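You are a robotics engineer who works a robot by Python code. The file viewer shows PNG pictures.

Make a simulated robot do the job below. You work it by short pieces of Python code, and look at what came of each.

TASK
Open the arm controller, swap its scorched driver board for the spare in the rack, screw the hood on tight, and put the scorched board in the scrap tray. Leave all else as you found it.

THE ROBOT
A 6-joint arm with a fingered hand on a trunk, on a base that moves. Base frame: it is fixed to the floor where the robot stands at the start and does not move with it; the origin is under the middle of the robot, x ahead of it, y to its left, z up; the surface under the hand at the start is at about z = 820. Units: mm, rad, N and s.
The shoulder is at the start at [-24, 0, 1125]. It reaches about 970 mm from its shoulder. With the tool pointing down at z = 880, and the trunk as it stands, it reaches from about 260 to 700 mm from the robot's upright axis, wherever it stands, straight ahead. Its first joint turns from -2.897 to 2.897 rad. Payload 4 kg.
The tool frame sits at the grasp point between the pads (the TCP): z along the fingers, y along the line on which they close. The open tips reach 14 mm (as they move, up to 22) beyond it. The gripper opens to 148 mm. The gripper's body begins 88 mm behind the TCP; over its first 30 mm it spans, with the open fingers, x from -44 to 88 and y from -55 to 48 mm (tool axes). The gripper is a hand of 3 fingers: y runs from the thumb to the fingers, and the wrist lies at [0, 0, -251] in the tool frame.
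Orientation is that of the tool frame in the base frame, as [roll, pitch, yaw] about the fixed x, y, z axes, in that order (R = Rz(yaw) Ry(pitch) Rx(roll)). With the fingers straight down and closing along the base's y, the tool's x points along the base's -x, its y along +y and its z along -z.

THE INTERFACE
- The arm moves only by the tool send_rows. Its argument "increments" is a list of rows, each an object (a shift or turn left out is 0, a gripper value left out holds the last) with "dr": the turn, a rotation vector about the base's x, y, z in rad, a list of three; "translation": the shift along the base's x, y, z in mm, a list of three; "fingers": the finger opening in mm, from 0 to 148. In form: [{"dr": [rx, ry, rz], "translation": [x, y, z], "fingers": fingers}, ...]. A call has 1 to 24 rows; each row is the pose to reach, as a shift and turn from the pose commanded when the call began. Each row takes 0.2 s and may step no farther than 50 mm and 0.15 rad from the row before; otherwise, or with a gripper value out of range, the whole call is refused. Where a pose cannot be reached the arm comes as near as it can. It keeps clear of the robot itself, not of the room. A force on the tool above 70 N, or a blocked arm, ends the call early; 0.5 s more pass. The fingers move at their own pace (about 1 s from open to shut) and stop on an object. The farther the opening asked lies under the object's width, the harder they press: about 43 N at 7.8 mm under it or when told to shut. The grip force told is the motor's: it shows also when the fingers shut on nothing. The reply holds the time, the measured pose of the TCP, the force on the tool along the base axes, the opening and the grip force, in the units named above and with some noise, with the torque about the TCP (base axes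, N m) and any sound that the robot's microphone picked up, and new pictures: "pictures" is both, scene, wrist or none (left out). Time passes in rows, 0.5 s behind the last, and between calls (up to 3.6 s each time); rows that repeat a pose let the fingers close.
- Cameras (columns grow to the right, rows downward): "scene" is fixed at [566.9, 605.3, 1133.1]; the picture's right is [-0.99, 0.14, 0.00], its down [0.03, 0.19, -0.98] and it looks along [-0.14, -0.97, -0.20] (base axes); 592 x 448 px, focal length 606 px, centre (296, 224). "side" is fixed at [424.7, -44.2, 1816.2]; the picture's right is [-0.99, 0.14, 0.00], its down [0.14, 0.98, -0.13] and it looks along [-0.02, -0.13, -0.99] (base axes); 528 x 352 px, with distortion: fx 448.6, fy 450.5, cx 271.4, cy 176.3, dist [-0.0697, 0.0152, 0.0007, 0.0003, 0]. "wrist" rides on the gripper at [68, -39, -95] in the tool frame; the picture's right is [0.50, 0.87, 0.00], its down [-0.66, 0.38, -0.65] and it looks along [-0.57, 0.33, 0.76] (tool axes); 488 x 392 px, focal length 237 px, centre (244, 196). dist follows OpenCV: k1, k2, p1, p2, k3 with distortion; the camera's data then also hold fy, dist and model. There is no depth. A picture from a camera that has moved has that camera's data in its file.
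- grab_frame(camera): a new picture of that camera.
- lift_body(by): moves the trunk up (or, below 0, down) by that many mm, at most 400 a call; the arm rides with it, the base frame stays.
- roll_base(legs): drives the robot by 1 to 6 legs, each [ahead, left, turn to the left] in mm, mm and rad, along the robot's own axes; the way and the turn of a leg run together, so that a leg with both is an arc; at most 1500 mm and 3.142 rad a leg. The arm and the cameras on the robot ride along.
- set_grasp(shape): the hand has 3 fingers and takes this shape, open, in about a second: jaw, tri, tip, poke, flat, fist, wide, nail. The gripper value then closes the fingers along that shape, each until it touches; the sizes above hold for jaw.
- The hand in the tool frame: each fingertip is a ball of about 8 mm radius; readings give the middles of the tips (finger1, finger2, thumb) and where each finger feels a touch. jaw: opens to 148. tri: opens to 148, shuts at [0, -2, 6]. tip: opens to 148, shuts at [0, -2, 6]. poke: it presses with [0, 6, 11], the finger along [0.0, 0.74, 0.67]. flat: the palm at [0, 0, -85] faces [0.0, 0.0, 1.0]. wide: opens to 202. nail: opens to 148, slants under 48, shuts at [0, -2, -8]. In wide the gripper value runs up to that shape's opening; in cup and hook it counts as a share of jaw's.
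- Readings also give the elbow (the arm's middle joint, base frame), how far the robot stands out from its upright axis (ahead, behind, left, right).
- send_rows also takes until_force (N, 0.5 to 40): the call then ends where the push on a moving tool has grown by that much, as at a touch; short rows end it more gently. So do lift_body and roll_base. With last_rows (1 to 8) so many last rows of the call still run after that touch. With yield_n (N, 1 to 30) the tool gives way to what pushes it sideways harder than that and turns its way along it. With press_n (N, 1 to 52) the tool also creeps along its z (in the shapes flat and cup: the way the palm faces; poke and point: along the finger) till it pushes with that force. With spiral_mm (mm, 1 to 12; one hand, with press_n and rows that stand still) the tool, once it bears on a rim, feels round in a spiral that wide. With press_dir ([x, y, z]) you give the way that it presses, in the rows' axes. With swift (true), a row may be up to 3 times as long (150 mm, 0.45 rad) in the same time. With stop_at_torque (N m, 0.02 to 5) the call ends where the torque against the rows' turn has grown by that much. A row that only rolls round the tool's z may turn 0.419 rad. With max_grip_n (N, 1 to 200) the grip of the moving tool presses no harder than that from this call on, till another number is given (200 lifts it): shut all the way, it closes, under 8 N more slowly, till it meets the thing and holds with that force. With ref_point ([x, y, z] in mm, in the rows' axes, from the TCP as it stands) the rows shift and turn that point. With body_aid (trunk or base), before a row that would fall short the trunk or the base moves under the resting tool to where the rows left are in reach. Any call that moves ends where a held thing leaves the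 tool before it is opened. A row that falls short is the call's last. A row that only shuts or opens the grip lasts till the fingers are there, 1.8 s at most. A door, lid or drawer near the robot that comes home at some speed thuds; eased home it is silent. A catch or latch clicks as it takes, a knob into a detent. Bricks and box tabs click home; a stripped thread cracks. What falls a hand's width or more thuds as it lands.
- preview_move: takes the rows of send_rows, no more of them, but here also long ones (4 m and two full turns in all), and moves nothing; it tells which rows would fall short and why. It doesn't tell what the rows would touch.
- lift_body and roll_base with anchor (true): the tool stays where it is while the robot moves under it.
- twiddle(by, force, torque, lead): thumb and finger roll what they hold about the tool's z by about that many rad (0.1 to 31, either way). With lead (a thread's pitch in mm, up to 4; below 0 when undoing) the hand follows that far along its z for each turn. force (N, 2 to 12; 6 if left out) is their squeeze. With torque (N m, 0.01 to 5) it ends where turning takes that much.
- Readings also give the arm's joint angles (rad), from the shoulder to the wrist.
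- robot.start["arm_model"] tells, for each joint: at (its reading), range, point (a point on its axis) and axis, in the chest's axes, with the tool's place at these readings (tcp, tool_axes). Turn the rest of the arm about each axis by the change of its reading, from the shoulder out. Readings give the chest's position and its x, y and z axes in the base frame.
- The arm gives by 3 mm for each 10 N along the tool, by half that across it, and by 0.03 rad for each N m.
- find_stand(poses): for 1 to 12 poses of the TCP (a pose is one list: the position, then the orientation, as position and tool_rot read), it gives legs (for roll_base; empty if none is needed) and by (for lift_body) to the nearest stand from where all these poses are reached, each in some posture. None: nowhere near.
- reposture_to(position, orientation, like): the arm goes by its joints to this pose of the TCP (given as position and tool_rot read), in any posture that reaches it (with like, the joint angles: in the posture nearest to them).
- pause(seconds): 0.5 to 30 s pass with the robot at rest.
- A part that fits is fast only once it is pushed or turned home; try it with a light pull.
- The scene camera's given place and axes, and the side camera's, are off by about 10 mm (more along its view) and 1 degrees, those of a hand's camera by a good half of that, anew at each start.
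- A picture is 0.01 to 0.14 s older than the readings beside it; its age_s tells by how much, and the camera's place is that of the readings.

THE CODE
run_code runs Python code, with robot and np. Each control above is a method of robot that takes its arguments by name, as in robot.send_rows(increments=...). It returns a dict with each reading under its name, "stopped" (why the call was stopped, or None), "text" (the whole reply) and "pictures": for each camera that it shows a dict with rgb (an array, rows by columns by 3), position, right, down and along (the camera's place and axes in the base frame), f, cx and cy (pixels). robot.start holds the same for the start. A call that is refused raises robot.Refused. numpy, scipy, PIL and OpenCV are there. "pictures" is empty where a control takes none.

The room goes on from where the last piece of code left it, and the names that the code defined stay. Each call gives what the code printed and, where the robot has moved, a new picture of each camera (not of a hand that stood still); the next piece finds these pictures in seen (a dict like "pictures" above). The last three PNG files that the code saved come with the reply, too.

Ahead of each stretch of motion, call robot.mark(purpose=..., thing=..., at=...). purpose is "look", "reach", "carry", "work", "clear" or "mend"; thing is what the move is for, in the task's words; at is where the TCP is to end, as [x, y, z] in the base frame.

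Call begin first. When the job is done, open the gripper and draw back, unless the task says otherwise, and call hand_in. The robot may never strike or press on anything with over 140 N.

Request:
begin()

```text
The code runs in /workdir/runs/start0.
t: 0.0
position: [377.8, -104.9, 1036.4]
tool_rot: [3.141, -0.001, 3.141]
force: [0.0, -0.1, 0.1]
wrist_torque: [0.0, -0.03, 0.0]
finger_gap: 148.0
finger_force: 0.1
shape: jaw
fingertips: [[70.5, 41.5, 5.8], [-71.0, 41.3, 6.1], [-0.6, -81.8, 5.9]]
joint angles: [0.271, 0.113, 0.0, 2.025, 0.045, 0.878, -1.869]
elbow: [101.5, -18.3, 1479.7]
trunk travel left (down, up): [-275.0, 42.0]
robot x, y, heading: [-3.1, 4.5, -0.0]
stands out: [461.0, 278.0, 359.0, 260.0]
chest position: [-53.9, 1.1, 1128.9]
chest axes: [[0.9912, 0.0, -0.1322], [0.0, 1.0, 0.0], [0.1322, 0.0, 0.9912]]
at 0 s; pictures: scene, wrist, side
```

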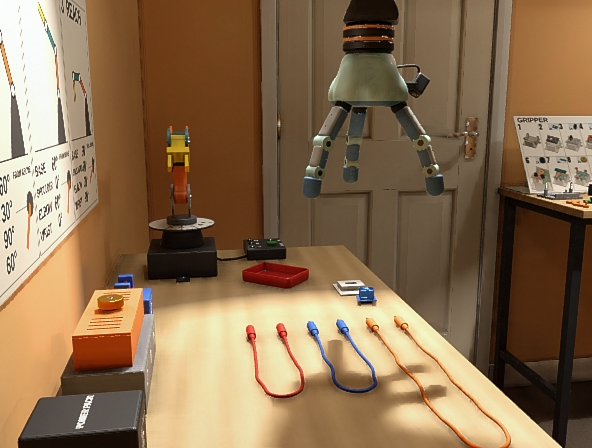

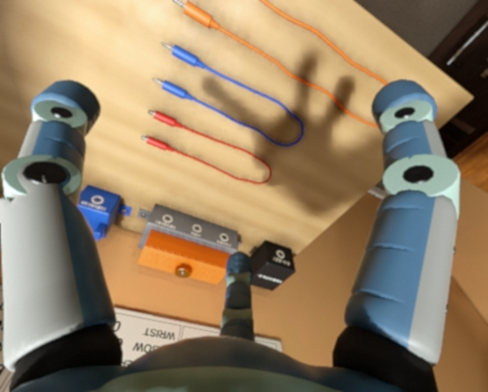

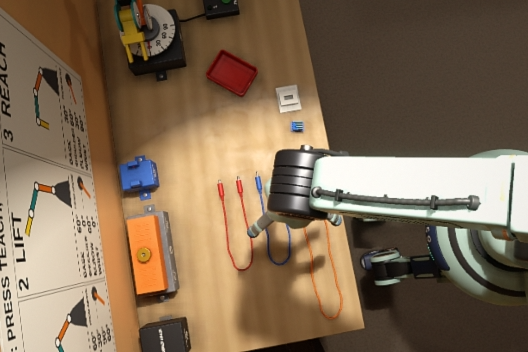

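```python
from PIL import Image
import cv2, json
s=robot.start
print(s.keys())
for k,v in s.items():
    if k not in('pictures','text'): print(k,v)
for c,p in s['pictures'].items():
    print(c,{k:(v if k!='rgb' else v.shape) for k,v in p.items()})
def crop(p,box,sc,name):
    im=Image.fromarray(p['rgb'] if isinstance(p,dict) else p).crop(box)
    im=im.resize((im.width*sc,im.height*sc),Image.LANCZOS); im.save(name)
P=s['pictures']
crop(P['scene'],(0,220,300,448),4,'a.png')
crop(P['side'],(100,0,370,352),4,'b.png')
crop(P['wrist'],(60,160,320,320),4,'c.png')
```

```text
dict_keys(['stopped', 'text', 't', 'position', 'tool_rot', 'force', 'wrist_torque', 'finger_gap', 'finger_force', 'shape', 'fingertips', 'joint angles', 'elbow', 'trunk travel left (down, up)', 'robot x, y, heading', 'stands out', 'chest position', 'chest axes', 'pictures', 'arm_model'])
stopped None
t 0.0
position [377.8, -104.9, 1036.4]
tool_rot [3.141, -0.001, 3.141]
force [0.0, -0.1, 0.1]
wrist_torque [0.0, -0.03, 0.0]
finger_gap 148.0
finger_force 0.1
shape jaw
fingertips [[70.5, 41.5, 5.8], [-71.0, 41.3, 6.1], [-0.6, -81.8, 5.9]]
joint angles [0.271, 0.113, 0.0, 2.025, 0.045, 0.878, -1.869]
elbow [101.5, -18.3, 1479.7]
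trunk travel left (down, up) [-275.0, 42.0]
robot x, y, heading [-3.1, 4.5, -0.0]
stands out [461.0, 278.0, 359.0, 260.0]
chest position [-53.9, 1.1, 1128.9]
chest axes [[0.9912, 0.0, -0.1322], [0.0, 1.0, 0.0], [0.1322, 0.0, 0.9912]]
arm_model {'at': [0.2714, 0.11275, 0.0, 2.02406, 0.04608, 0.87738, -1.86942], 'range': [[-2.86234, 2.86234], [-1.46608, 2.05949], [0.0, 0.0], [0.03491, 2.56563], [-2.86234, 2.86234], [-2.00713, 2.00713], [-3.00197, 3.00197]], 'point': [[30.0, 0.0, -167.5], [30.0, 0.0, 0.0], [42.2, -3.4, 111.6], [107.0, -21.4, 367.7], [216.5, -51.9, 340.5], [407.6, -105.1, 214.5], [416.9, -105.1, 145.1]], 'axis': [[0.0, 0.0, -1.0], [0.268, 0.9634, 0.0], [0.0, 0.0, 0.0], [0.268, 0.9634, 0.0], [0.8131, -0.2262, -0.5363], [0.2916, 0.9558, 0.0389], [0.1324, 0.0, -0.9912]], 'slides': [False, False, False, False, False, False, False], 'tcp': [440.8, -105.1, -34.0], 'tool_axes': [[-0.9912, 0.0, -0.1324], [0.0, 1.0, 0.0], [0.1324, 0.0, -0.9912]]}
scene {'position': array([ 566.9,  605.3, 1133.1]), 'right': array([-0.9898,  0.1427,  0.    ]), 'down': array([ 0.028 ,  0.1945, -0.9805]), 'along': array([-0.1399, -0.9705, -0.1965]), 'f': 606.2, 'cx': 296.0, 'cy': 224.0, 'age_s': 0.05, 'rgb': (448, 592, 3)}
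wrist {'position': array([ 311.4, -143.5, 1132.1]), 'right': array([-5.005e-01,  8.657e-01, -1.000e-04]), 'down': array([0.6546, 0.3785, 0.6544]), 'along': array([ 0.5666,  0.3275, -0.7561]), 'f': 236.9, 'cx': 244.0, 'cy': 196.0, 'age_s': 0.043, 'rgb': (392, 488, 3)}
side {'position': array([ 424.7,  -44.2, 1816.2]), 'right': array([-0.9896,  0.1439,  0.    ]), 'down': array([ 0.1427,  0.9813, -0.1293]), 'along': array([-0.0186, -0.1279, -0.9916]), 'f': 448.6, 'cx': 271.4, 'cy': 176.3, 'fy': 450.5, 'dist': array([-0.0697,  0.0152,  0.0007,  0.0003,  0.    ]), 'model': 'radial', 'age_s': 0.039, 'rgb': (352, 528, 3)}
at 0 s; pictures: a.png, b.png, c.png
```

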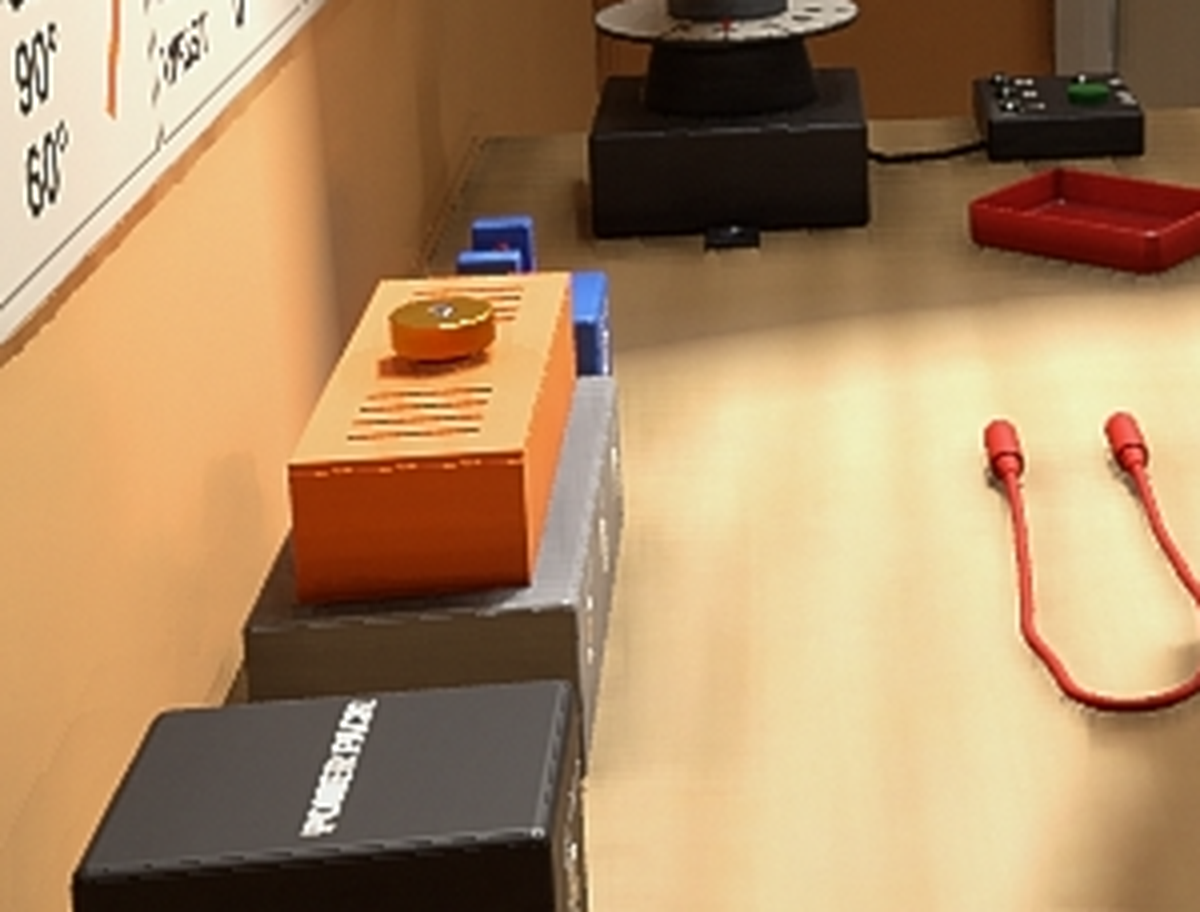

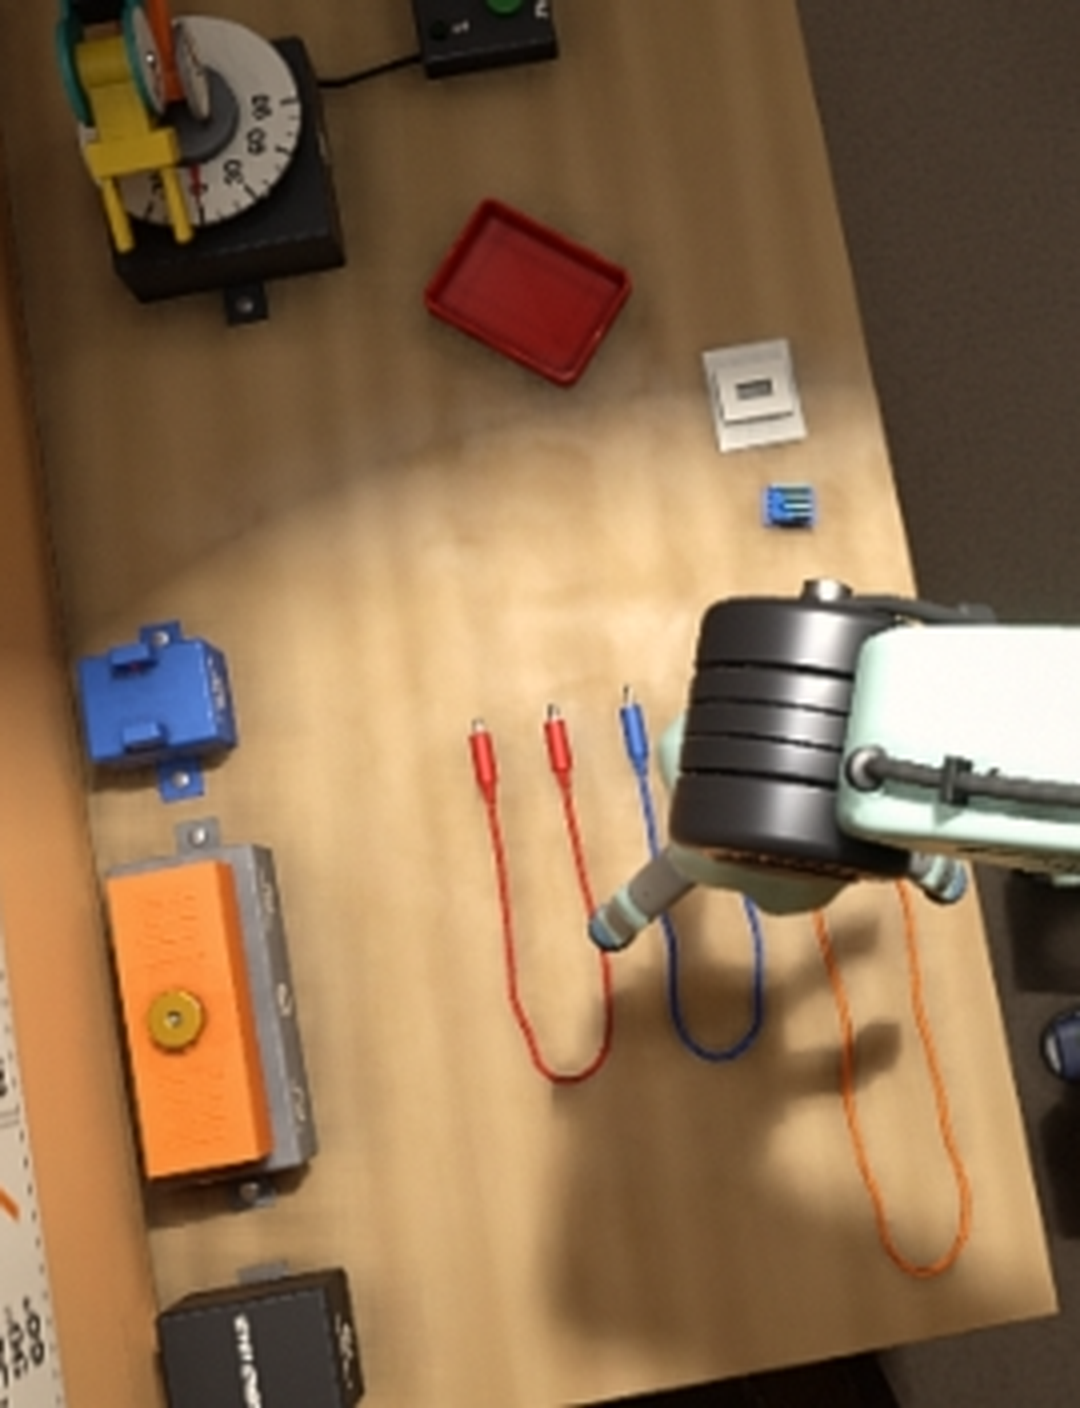

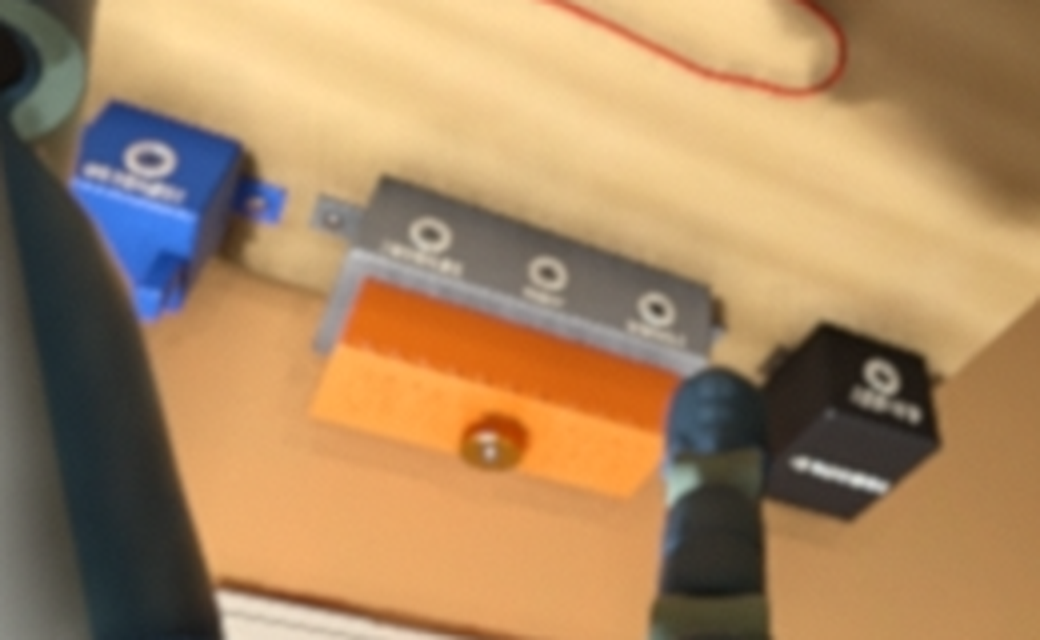

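```python
fr={}
def avg(cam,n=8):
    ps=[robot.grab_frame(camera=cam) for _ in range(n)]
    ps=[p['pictures'][cam] if 'pictures' in p else p for p in ps]
    o=dict(ps[-1]); o['rgb']=np.mean([p['rgb'].astype(float) for p in ps],0).round().astype(np.uint8)
    return o
r=robot.grab_frame(camera='scene'); print(r.keys())
S0=avg('scene'); T0=avg('side'); W0=avg('wrist')
crop(S0,(320,265,400,320),14,'a.png')
crop(T0,(265,75,320,145),14,'b.png')
crop(T0,(115,195,195,310),10,'c.png')
```

```text
dict_keys(['stopped', 'text', 'taken', 'pictures'])
at 0 s; pictures: a.png, b.png, c.png
```

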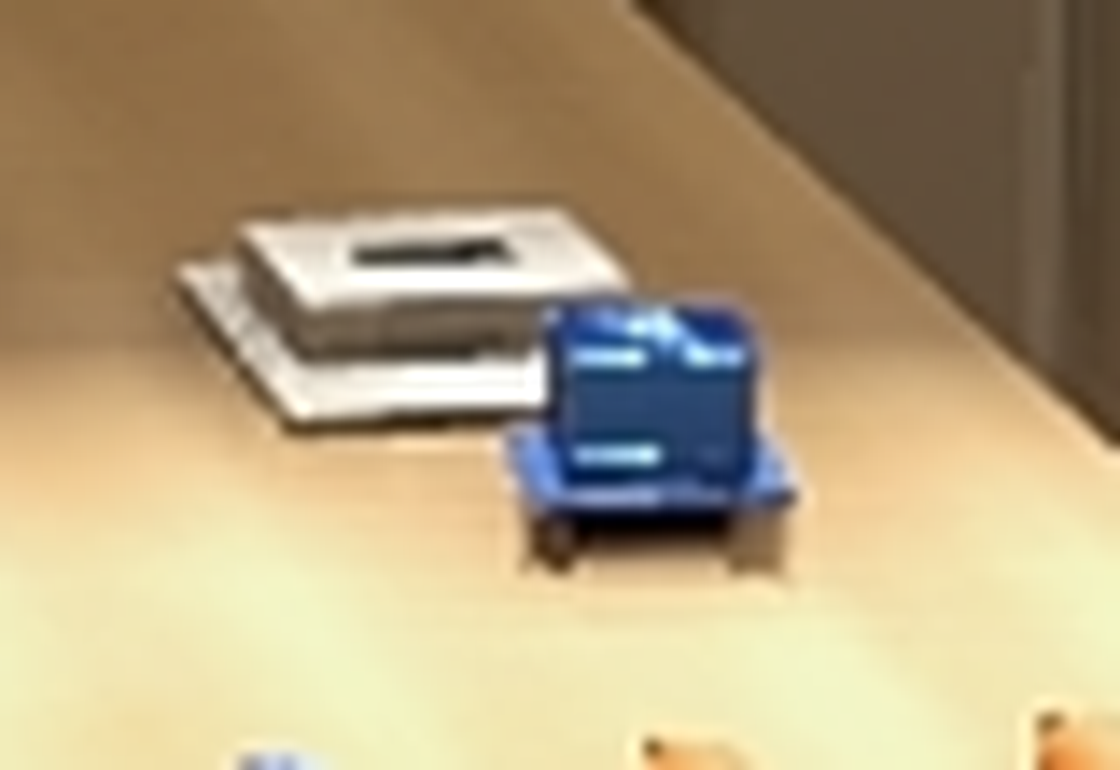

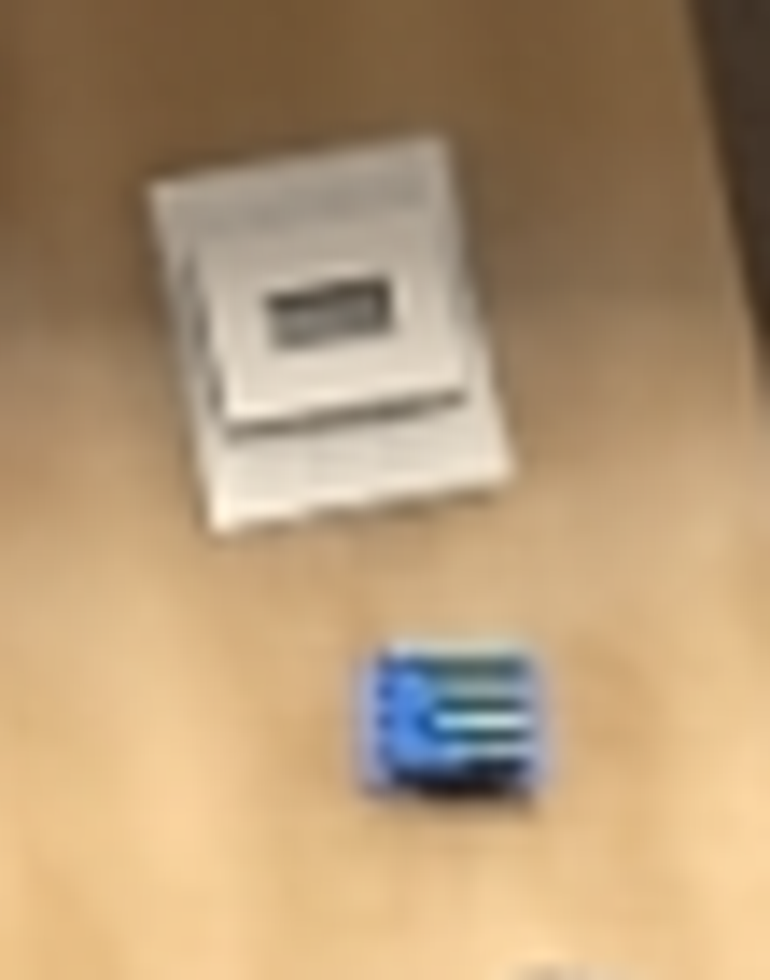

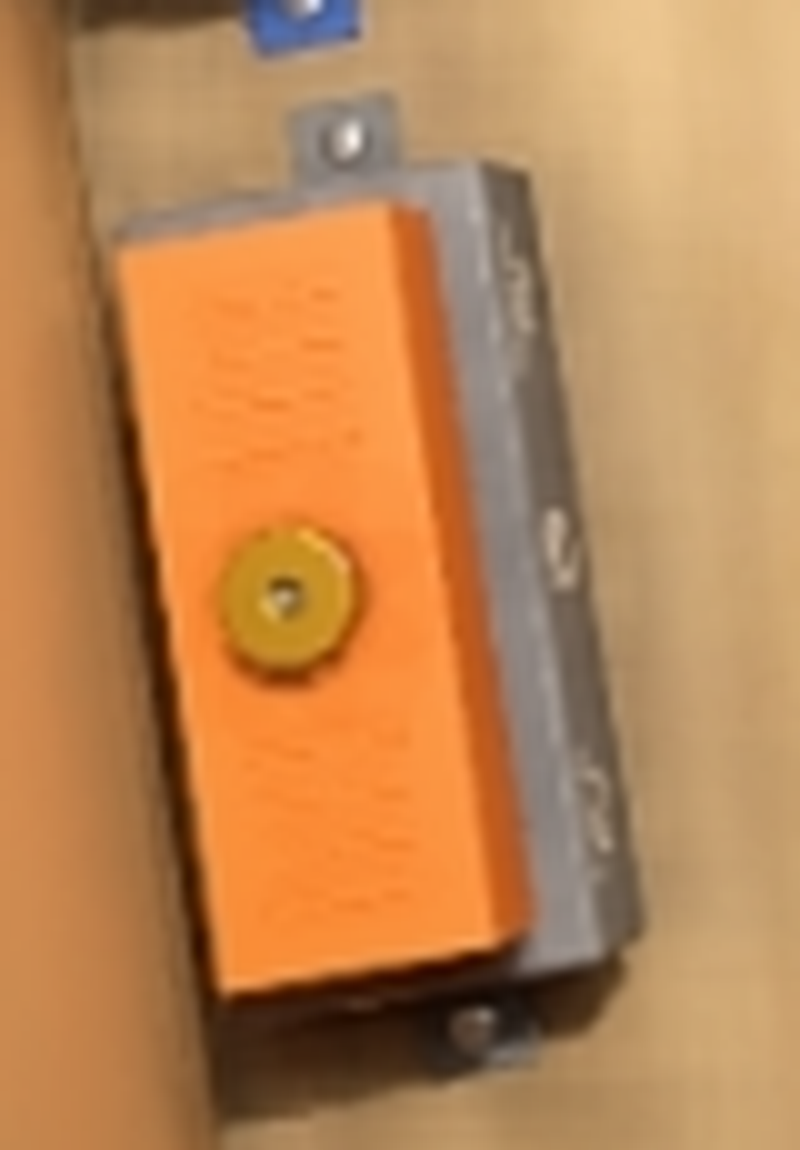

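```python
def ray(p,u,v):
    fx=p['f']; fy=p.get('fy',fx)
    if 'dist' in p:
        K=np.array([[fx,0,p['cx']],[0,fy,p['cy']],[0,0,1.]])
        x,y=cv2.undistortPoints(np.array([[[u,v]]],float),K,np.array(p['dist']))[0,0]
    else: x,y=(u-p['cx'])/fx,(v-p['cy'])/fy
    d=np.array(p['along'])+x*np.array(p['right'])+y*np.array(p['down'])
    return np.array(p['position'],float),d/np.linalg.norm(d)
def onz(p,u,v,z):
    o,d=ray(p,u,v); return o+d*(z-o[2])/d[2]
def tri(*obs):
    A=np.zeros((3,3));b=np.zeros(3);rs=[]
    for p,u,v in obs:
        o,d=ray(p,u,v);M=np.eye(3)-np.outer(d,d);A+=M;b+=M@o;rs.append((o,M))
    x=np.linalg.solve(A,b)
    return x.round(1),[round(float(np.linalg.norm(M@(x-o))),1) for o,M in rs]
def proj(p,X):
    X=np.array(X,float)-p['position'];z=X@p['along'];x=X@p['right']/z;y=X@p['down']/z
    if 'dist' in p:
        k1,k2,p1,p2,k3=p['dist'];r2=x*x+y*y;g=1+k1*r2+k2*r2*r2+k3*r2**3
        x,y=x*g+2*p1*x*y+p2*(r2+2*x*x),y*g+p1*(r2+2*y*y)+2*p2*x*y
    return np.array([p['cx']+p['f']*x,p['cy']+p.get('fy',p['f'])*y])
print('nut',tri((S0,110.7,298),(T0,143.5,254.8)), tri((S0,110.7,298),(T0,143.5,254.8),(W0,182.5,272)), tri((T0,143.5,254.8),(W0,182.5,272)))
print('hood near-left',tri((S0,72.3,336.3),(T0,137.2,294.5)))
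print('hood near-right',tri((S0,131,332.7),(T0,164.5,289.6)))
print('hood far-left',tri((S0,95.5,290),(T0,126.8,220.5)))
print('hood far-right',tri((S0,142.5,288.3),(T0,154,215.5)))
print('white top',tri((S0,351,283),(T0,288.5,97.3)))
print('white corner',tri((S0,341,295),(T0,280.2,112.8)))
print('blue top',tri((S0,366.5,288.5),(T0,297.5,125.5)))
print('tray',tri((S0,275,272),(T0,232,73)))
print('red plug',tri((S0,250.5,329),(T0,220.7,189)),tri((S0,250.5,329),(T0,220.7,189),(W0,157,145)))
for n,t in zip(['f1','f2','th'],s['fingertips']):
    X=np.array(s['position'])+np.array([-t[0],t[1],-t[2]]);print(n,X,proj(S0,X),proj(T0,X),proj(W0,X))
crop(S0,(480,100,592,240),8,'a.png')
crop(S0,(130,110,330,300),6,'b.png')
crop(W0,(0,0,488,392),3,'c.png')
```

```text
nut (array([677.4, -41.7, 927.1]), [2.1, 2.1]) (array([678. , -48.4, 918.8]), [5.5, 7.8, 8.3]) (array([687.5, -45.8, 904.4]), [4.5, 4.5])
hood near-left (array([702.5,  33.5, 914.6]), [2.1, 2.1])
hood near-right (array([647.8,  31.6, 914.3]), [1.7, 1.7])
hood far-left (array([ 706.8, -114.1,  914.8]), [2.4, 2.4])
hood far-right (array([ 651.8, -116.2,  913.6]), [1.7, 1.7])
white top (array([ 340.3, -341.2,  838.9]), [2.2, 2.2])
white corner (array([ 363.6, -311.2,  828.8]), [2.1, 2.1])
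blue top (array([ 331.8, -271.4,  850.6]), [1.6, 1.6])
tray (array([ 459. , -415.3,  841.9]), [2.0, 2.0])
red plug (array([ 519.2, -158.6,  838. ]), [1.3, 1.3]) (array([ 517.9, -163.7,  833.8]), [1.9, 5.4, 4.9])
f1 [ 307.3  -63.4 1030.6] [434.80649364 192.35110417] [336.21678721 214.17596923] [412.05906275 104.70904867]
f2 [ 448.8  -63.6 1030.3] [314.95196285 195.17661461] [256.11797093 225.86169834] [244.53784783 266.11389894]
th [ 378.4 -186.7 1030.5] [350.70210122 180.330844  ] [285.62194039 150.99593451] [ 77.04520361 104.23801949]
at 0 s; pictures: a.png, b.png, c.png
```

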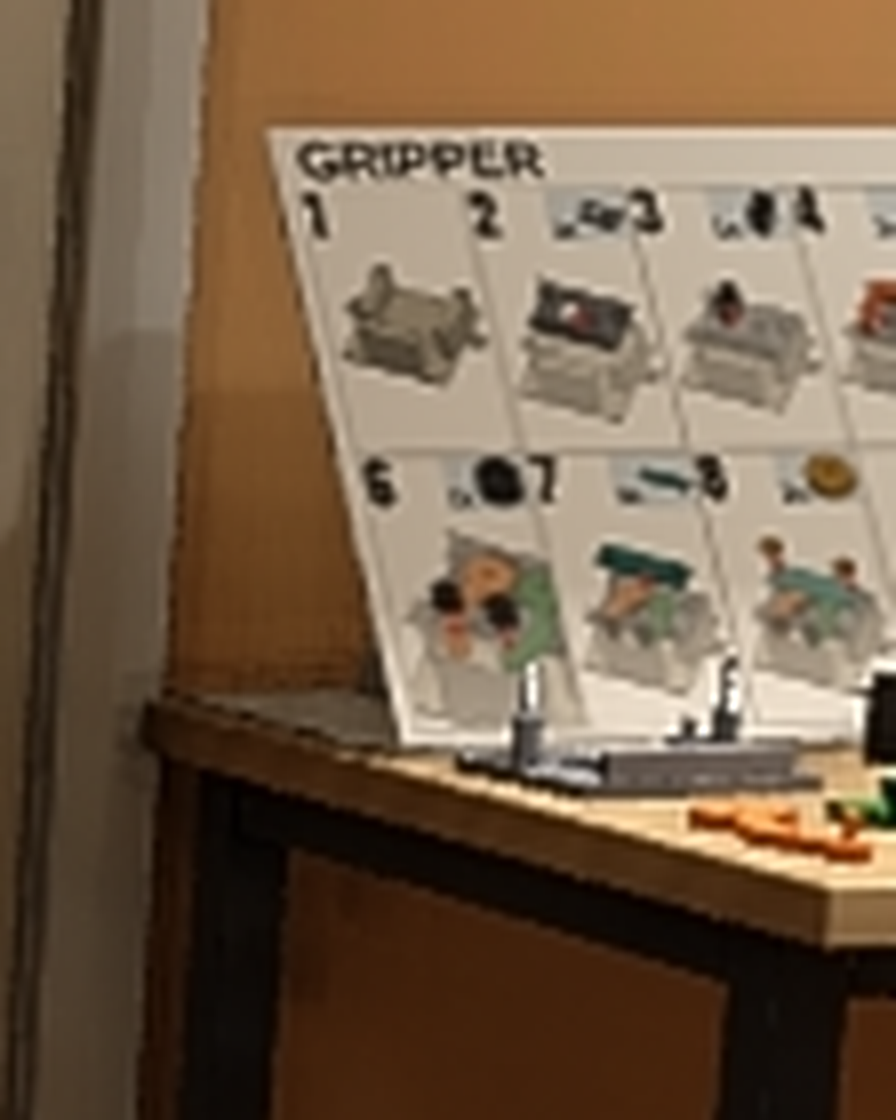

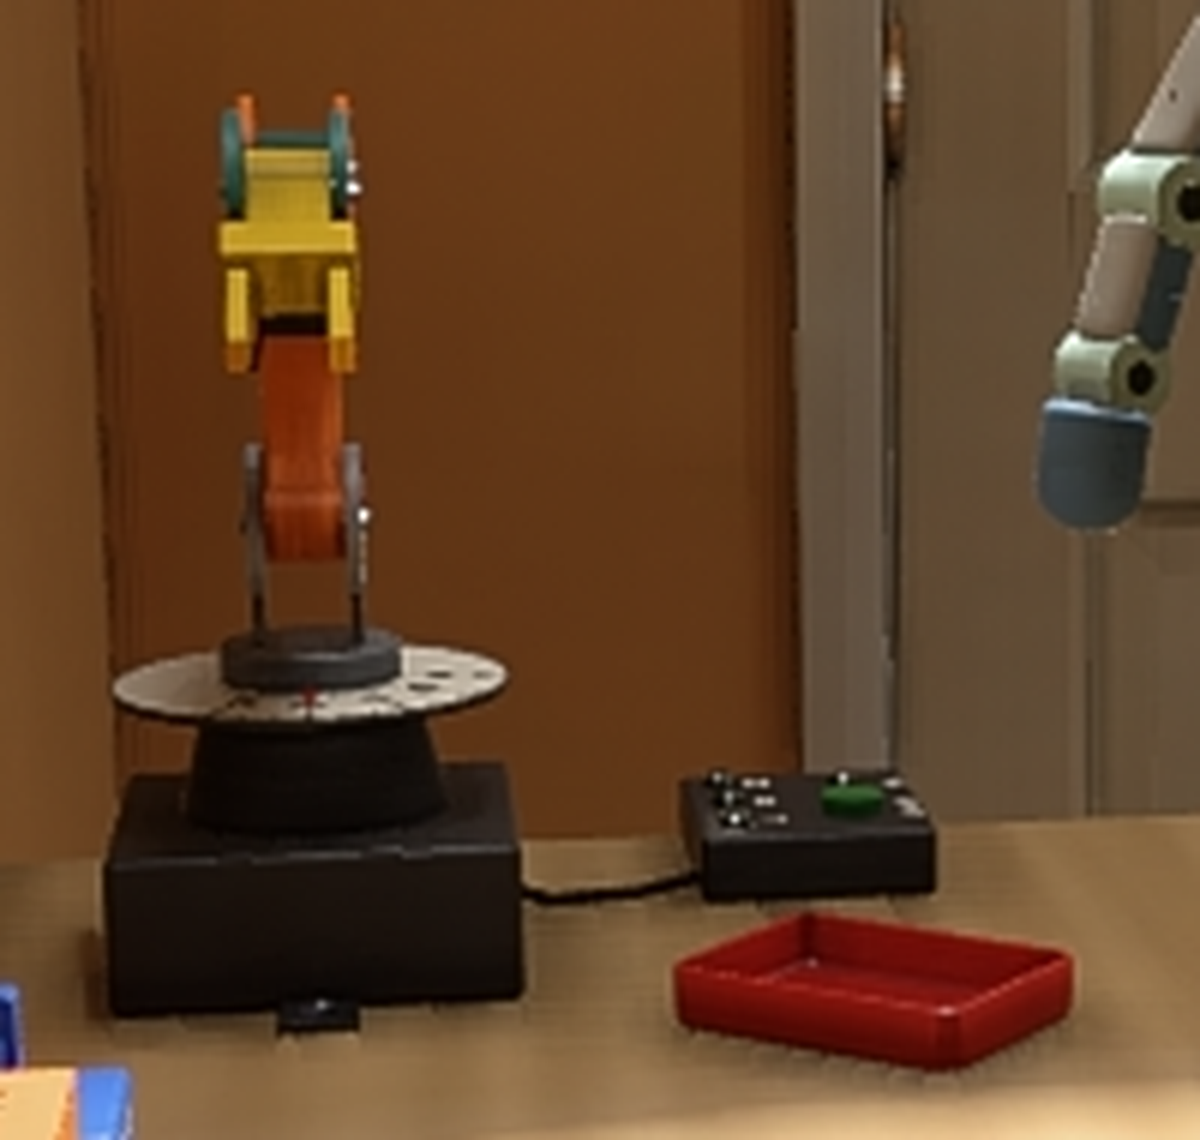

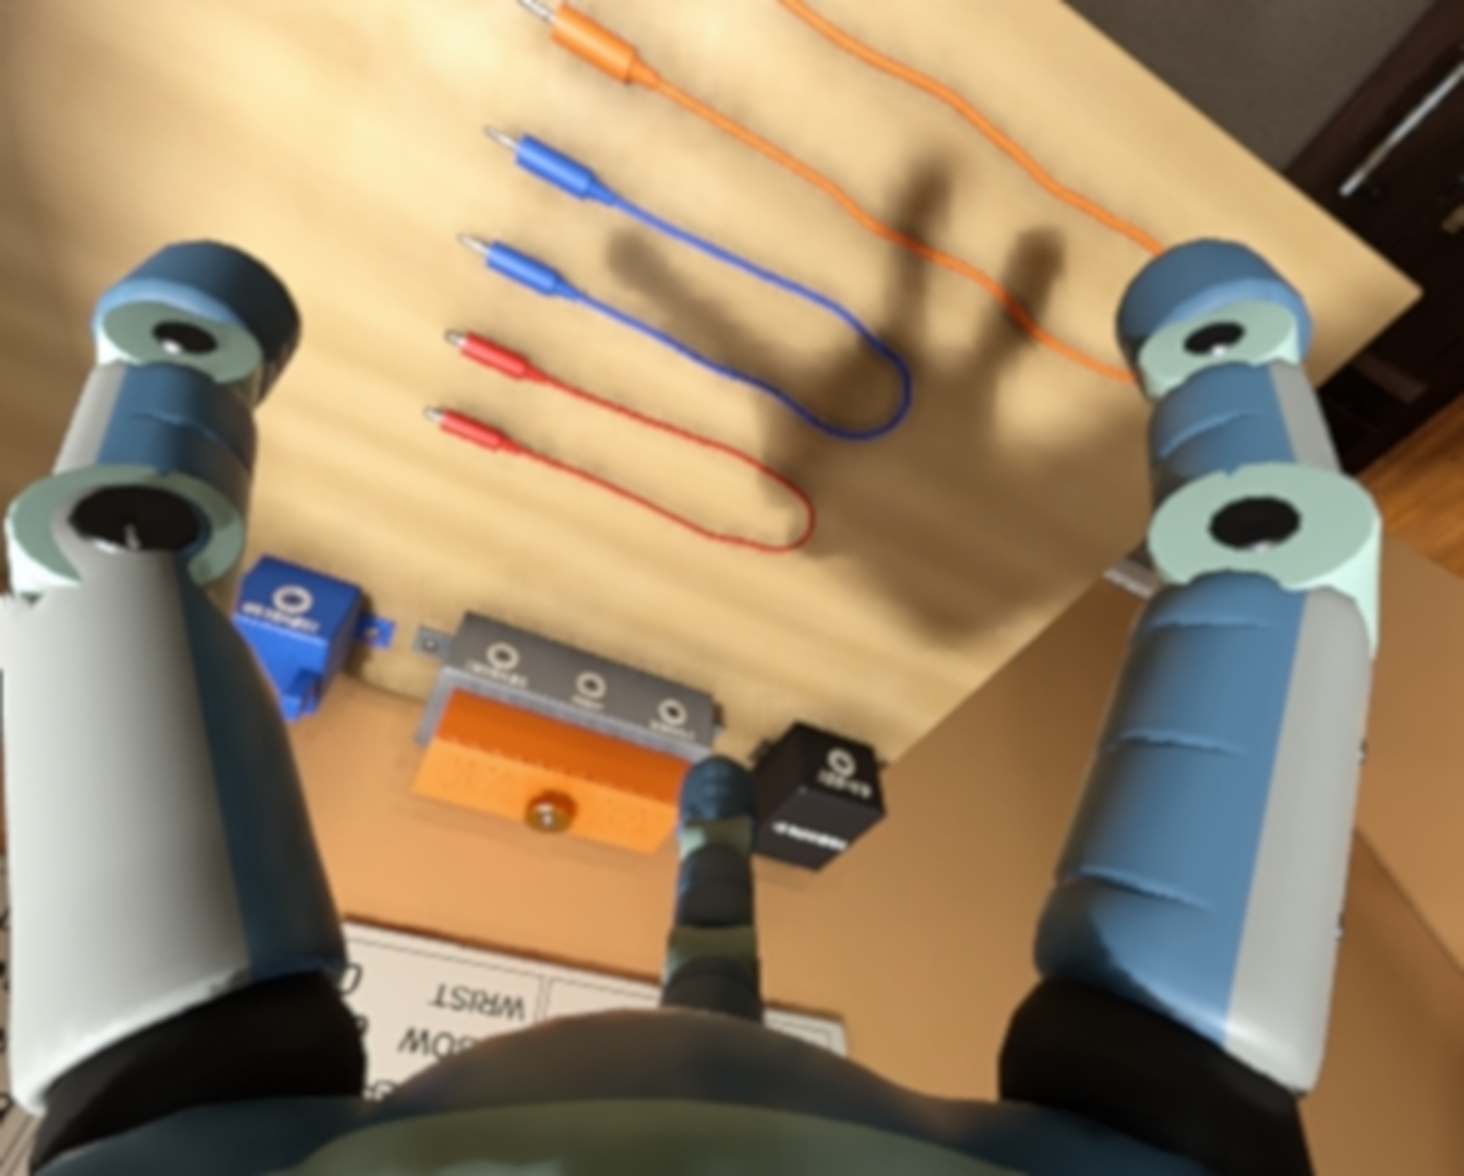

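```python
for uv in [(115.5,150),(139,322),(299,2),(329,148),(364,327),(243,350)]: print(uv,onz(T0,*uv,828).round())
print('caster',onz(T0,361,262,60).round(),onz(T0,440,262,150).round())
print('table corner',tri((T0,364,327),(W0,474,97.5)))
print('far corner',onz(S0,343,245,828).round(),onz(S0,119,254,828).round())
crop(T0,(320,120,528,352),5,'a.png')
from scipy.spatial.transform import Rotation as Rot
def Ryaw(a): # tool down, tool y turned by a from base +y
    return Rot.from_euler('z',a)*Rot.from_matrix(np.diag([-1.,1,-1]))
e=Ryaw(-np.pi/2).as_euler('xyz');print(e)
for z in (880,920,1000):
    print(robot.preview_move(increments=[{'translation':[680-377.8,-45+104.9,z-1036.4],'dr':[0,0,-np.pi/2]}])['text'])
print(robot.find_stand(poses=[[690,-45,1000,*e],[700,0,880,*e],[700,-100,880,*e],[332,-271,840,*e],[459,-415,860,*e]])['text'])
```

```text
(115.5, 150) [ 746. -281.  828.]
(139, 322) [734. 100. 828.]
(299, 2) [ 282. -572.  828.]
(329, 148) [ 269. -216.  828.]
(364, 327) [256. 179. 828.]
(243, 350) [520. 188. 828.]
caster [ 96. 109.  60.] [-178.  145.  150.]
table corner (array([249.9, 185.8, 796.9]), [0.9, 0.9])
far corner [ 281. -656.  828.] [ 754. -643.  828.]
[3.14159265 0.         1.57079633]
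every row is in reach
fingertips at the last pose, as now bent (base frame): [[721.0, 26.0, 875.0], [722.0, -116.0, 875.0], [598.0, -45.0, 875.0]]
every row is in reach
fingertips at the last pose, as now bent (base frame): [[721.0, 26.0, 915.0], [722.0, -116.0, 915.0], [598.0, -45.0, 915.0]]
every row is in reach
fingertips at the last pose, as now bent (base frame): [[721.0, 26.0, 995.0], [722.0, -116.0, 995.0], [598.0, -45.0, 995.0]]
legs: [[75.0, -75.0, 0.0]]
by: 0.0
at 0 s; pictures: scene, wrist, side, a.png
```

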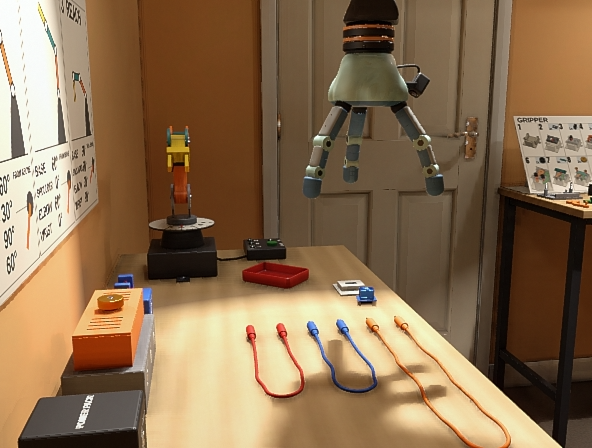

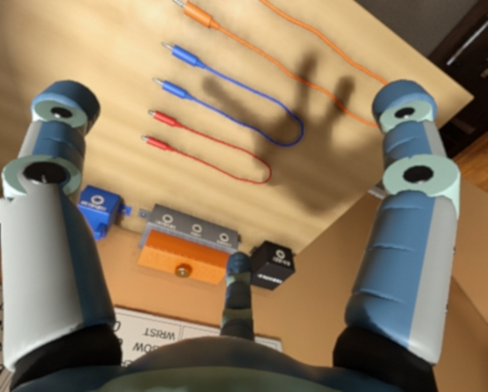

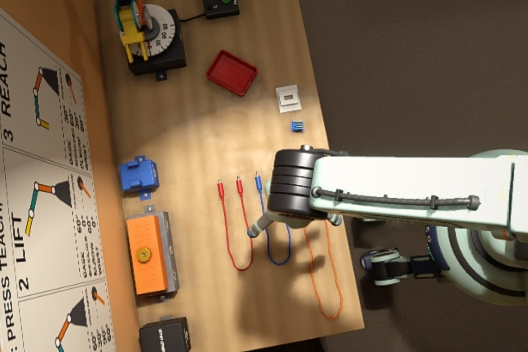

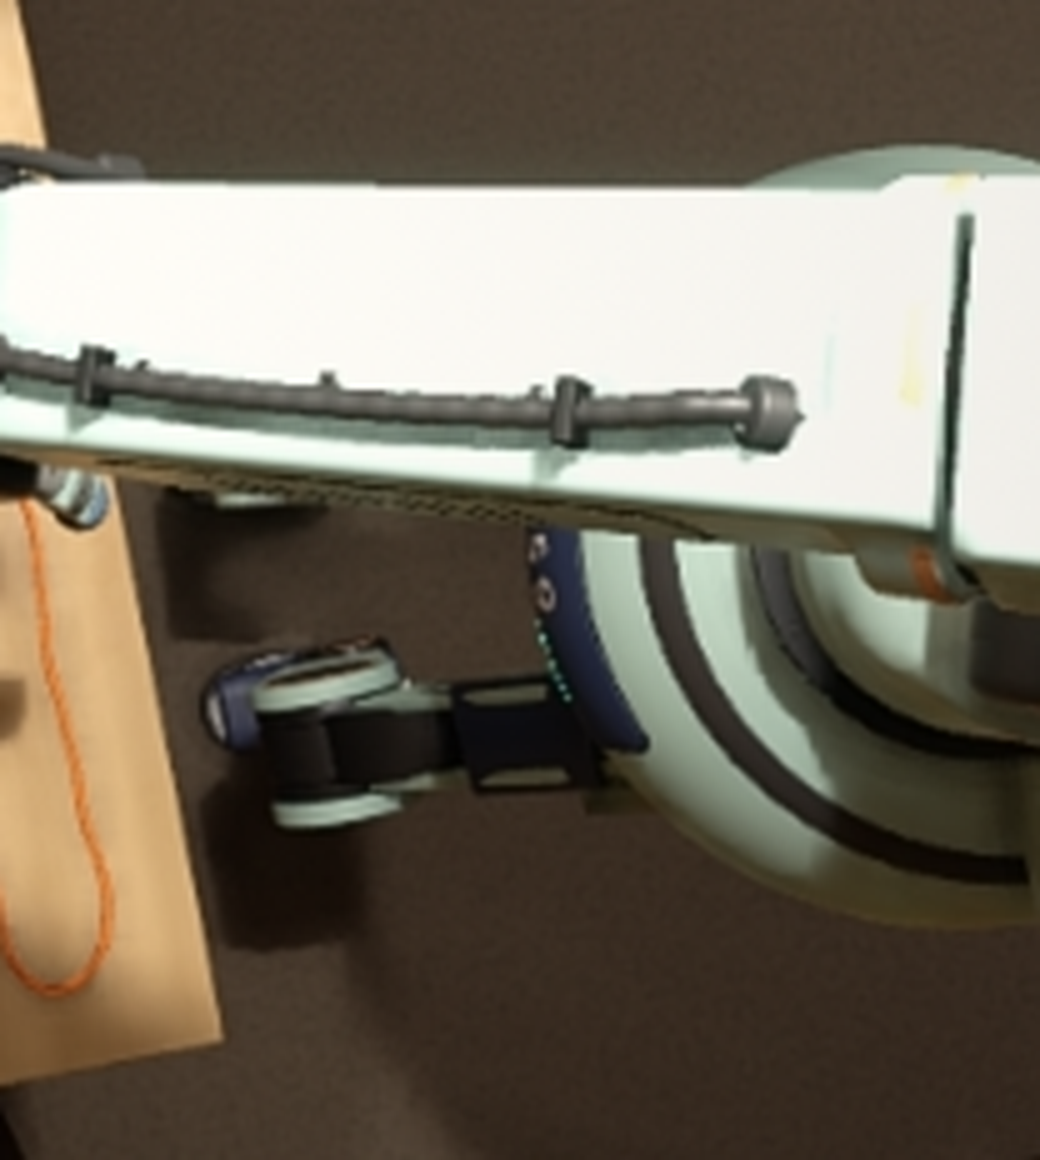

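```python
LOG=[]
def show(r,keys=('stopped','position','tool_rot','force','wrist_torque','finger_gap','finger_force','fingertips')):
    print(r['text'])
def snap(r,name,n=4,cams=('wrist','scene','side')):
    d={'name':name,'r':{k:v for k,v in r.items() if k!='pictures'}}
    for c in cams: d[c]=avg(c,n)
    LOG.append(d); fr[name]=d; return d
fr['s0']={'name':'s0','r':{k:v for k,v in s.items() if k!='pictures'},'wrist':W0,'scene':S0,'side':T0}; LOG.append(fr['s0'])
robot.mark(purpose='reach',thing='thumb nut of the hood',at=[680,-45,920])
r=robot.roll_base(legs=[[75,-60,0]]); show(r)
r=robot.set_grasp(shape='tip'); show(r)
d=snap(r,'s1')
```

```text
t: 1.6
position: [453.8, -166.0, 1038.3]
tool_rot: [3.141, -0.001, 3.141]
force: [0.0, 0.4, 0.4]
wrist_torque: [-0.01, -0.03, 0.0]
finger_gap: 148.0
finger_force: 0.0
shape: jaw
fingertips: [[70.5, 41.5, 5.8], [-71.0, 41.3, 6.1], [-0.6, -81.8, 5.9]]
joint angles: [0.271, 0.113, 0.0, 2.025, 0.045, 0.878, -1.869]
elbow: [173.7, -79.4, 1480.1]
trunk travel left (down, up): [-275.0, 42.0]
robot x, y, heading: [74.6, -64.4, -0.0]
stands out: [461.0, 278.0, 358.0, 260.0]
chest position: [21.2, -60.1, 1130.2]
chest axes: [[0.9912, 0.0001, -0.1327], [-0.0001, 1.0, 0.0004], [0.1327, -0.0003, 0.9912]]
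t: 2.5
position: [453.6, -165.9, 1038.4]
tool_rot: [3.141, -0.001, 3.141]
force: [0.1, 0.0, -0.6]
wrist_torque: [-0.01, 0.01, 0.0]
finger_gap: 148.0
finger_force: 0.0
shape: tip
fingertips: [[70.5, 41.5, 5.8], [-71.0, 41.3, 6.1], [-0.6, -81.8, 5.9]]
joint angles: [0.271, 0.113, 0.0, 2.025, 0.045, 0.878, -1.869]
elbow: [178.0, -82.3, 1479.0]
trunk travel left (down, up): [-275.0, 42.0]
robot x, y, heading: [74.9, -64.6, -0.0]
stands out: [461.0, 278.0, 359.0, 260.0]
chest position: [21.0, -60.0, 1130.1]
chest axes: [[0.9912, 0.0, -0.1323], [0.0, 1.0, 0.0], [0.1323, 0.0, 0.9912]]
at 2 s; pictures: scene, wrist, side
```

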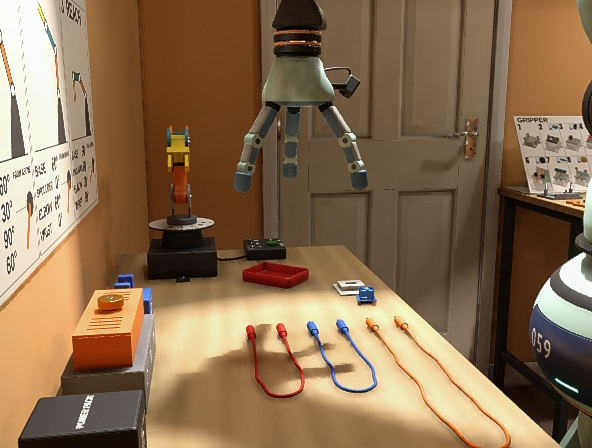

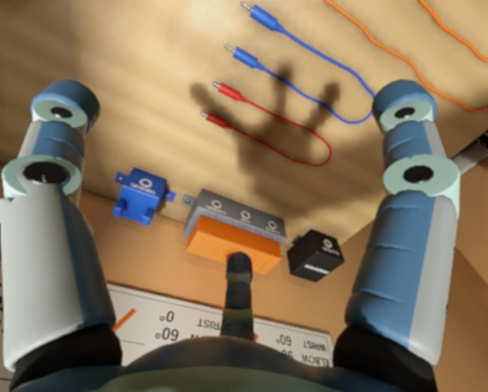

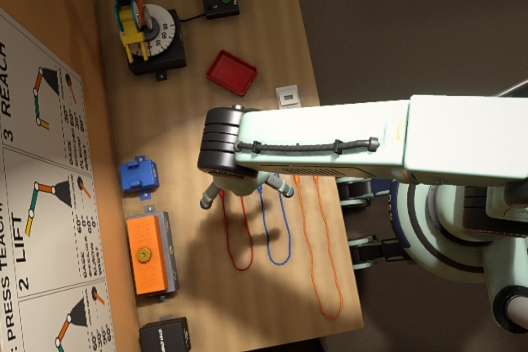

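```python
from scipy.spatial.transform import Slerp
class St: pass
C=St(); C.p=np.array(r['position']); C.R=Ryaw(0); C.g=148.; C.r=r
def meas(r): return np.array(r['position']),Rot.from_euler('xyz',r['tool_rot'])
def sync(r=None):
    r=r or C.r; C.p,C.R=meas(r)
def plan(wps,v=35.,w=0.13,ease=True,nmin=1):
    # wps: list of (pos,Rot or None,gap or None); rows along a rounded polyline
    P=[C.p.copy()];R=[C.R];G=[C.g]
    for p,Rr,g in wps:
        P.append(np.array(p,float));R.append(R[-1] if Rr is None else Rr);G.append(G[-1] if g is None else g)
    cost=[max(np.linalg.norm(P[i+1]-P[i])/v,(R[i+1]*R[i].inv()).magnitude()/w,1e-3) for i in range(len(P)-1)]
    cum=np.r_[0,np.cumsum(cost)];T=cum[-1]
    if ease and T>2:
        n=int(np.ceil(T))+2; vel=np.ones(n); vel[0]=.45; vel[-1]=.3; vel[-2]=.7; vel[1]=min(vel[1],.85)
    else:
        n=max(nmin,int(np.ceil(T))); vel=np.ones(n)
    ss=np.cumsum(vel)/vel.sum()*T; ss[-1]=T
    sl=Slerp(cum,Rot.concatenate(R)); rows=[]
    for x in ss:
        p=np.array([np.interp(x,cum,[q[k] for q in P]) for k in range(3)])
        rows.append({'translation':(p-C.p).round(3).tolist(),'dr':(sl(min(x,T))*C.R.inv()).as_rotvec().round(5).tolist(),'fingers':float(round(np.interp(x,cum,G),2))})
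    return rows,P[-1],R[-1],G[-1]
def go(wps,v=35.,w=0.13,ease=True,hold=0,keepgrip=False,nmin=1,quiet=False,**kw):
    rows,p,R,g=plan(wps,v,w,ease,nmin)
    rows+= [dict(rows[-1]) for _ in range(hold)]
    if keepgrip or all(x[2] is None for x in wps):
        for q in rows: q.pop('fingers')
    assert len(rows)<=24,len(rows)
    r=robot.send_rows(increments=rows,**kw); C.r=r; C.g=g
    if r['stopped'] or 'press_n' in kw or 'yield_n' in kw: sync(r)
    else: C.p,C.R=p,R
    if not quiet: brief(r)
    return r
def brief(r):
    skip=('joint angles','elbow','trunk travel','robot x','stands out','chest','shape')
    print(' | '.join(l for l in r['text'].split('\n') if not l.startswith(skip)))
RW=Ryaw(-np.pi/2)
r=go([([635,-45,985],RW,55)],w=0.14)
d=snap(r,'s2')
crop(d['wrist'],(0,0,488,392),3,'a.png')
crop(d['scene'],(40,100,260,380),4,'b.png')
```

```text
t: 5.7 | position: [635.2, -44.9, 984.1] | tool_rot: [3.139, 0.0, 1.57] | force: [-0.1, -0.2, 0.1] | wrist_torque: [0.02, 0.0, -0.01] | finger_gap: 55.8 | finger_force: 0.0 | fingertips: [[28.6, 16.7, 5.0], [-29.8, 16.9, 4.8], [0.0, -35.5, 5.7]] | joints allow a turn about the tool's z of: [2.967, -2.967]
at 6 s; pictures: scene, wrist, side, a.png, b.png
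```

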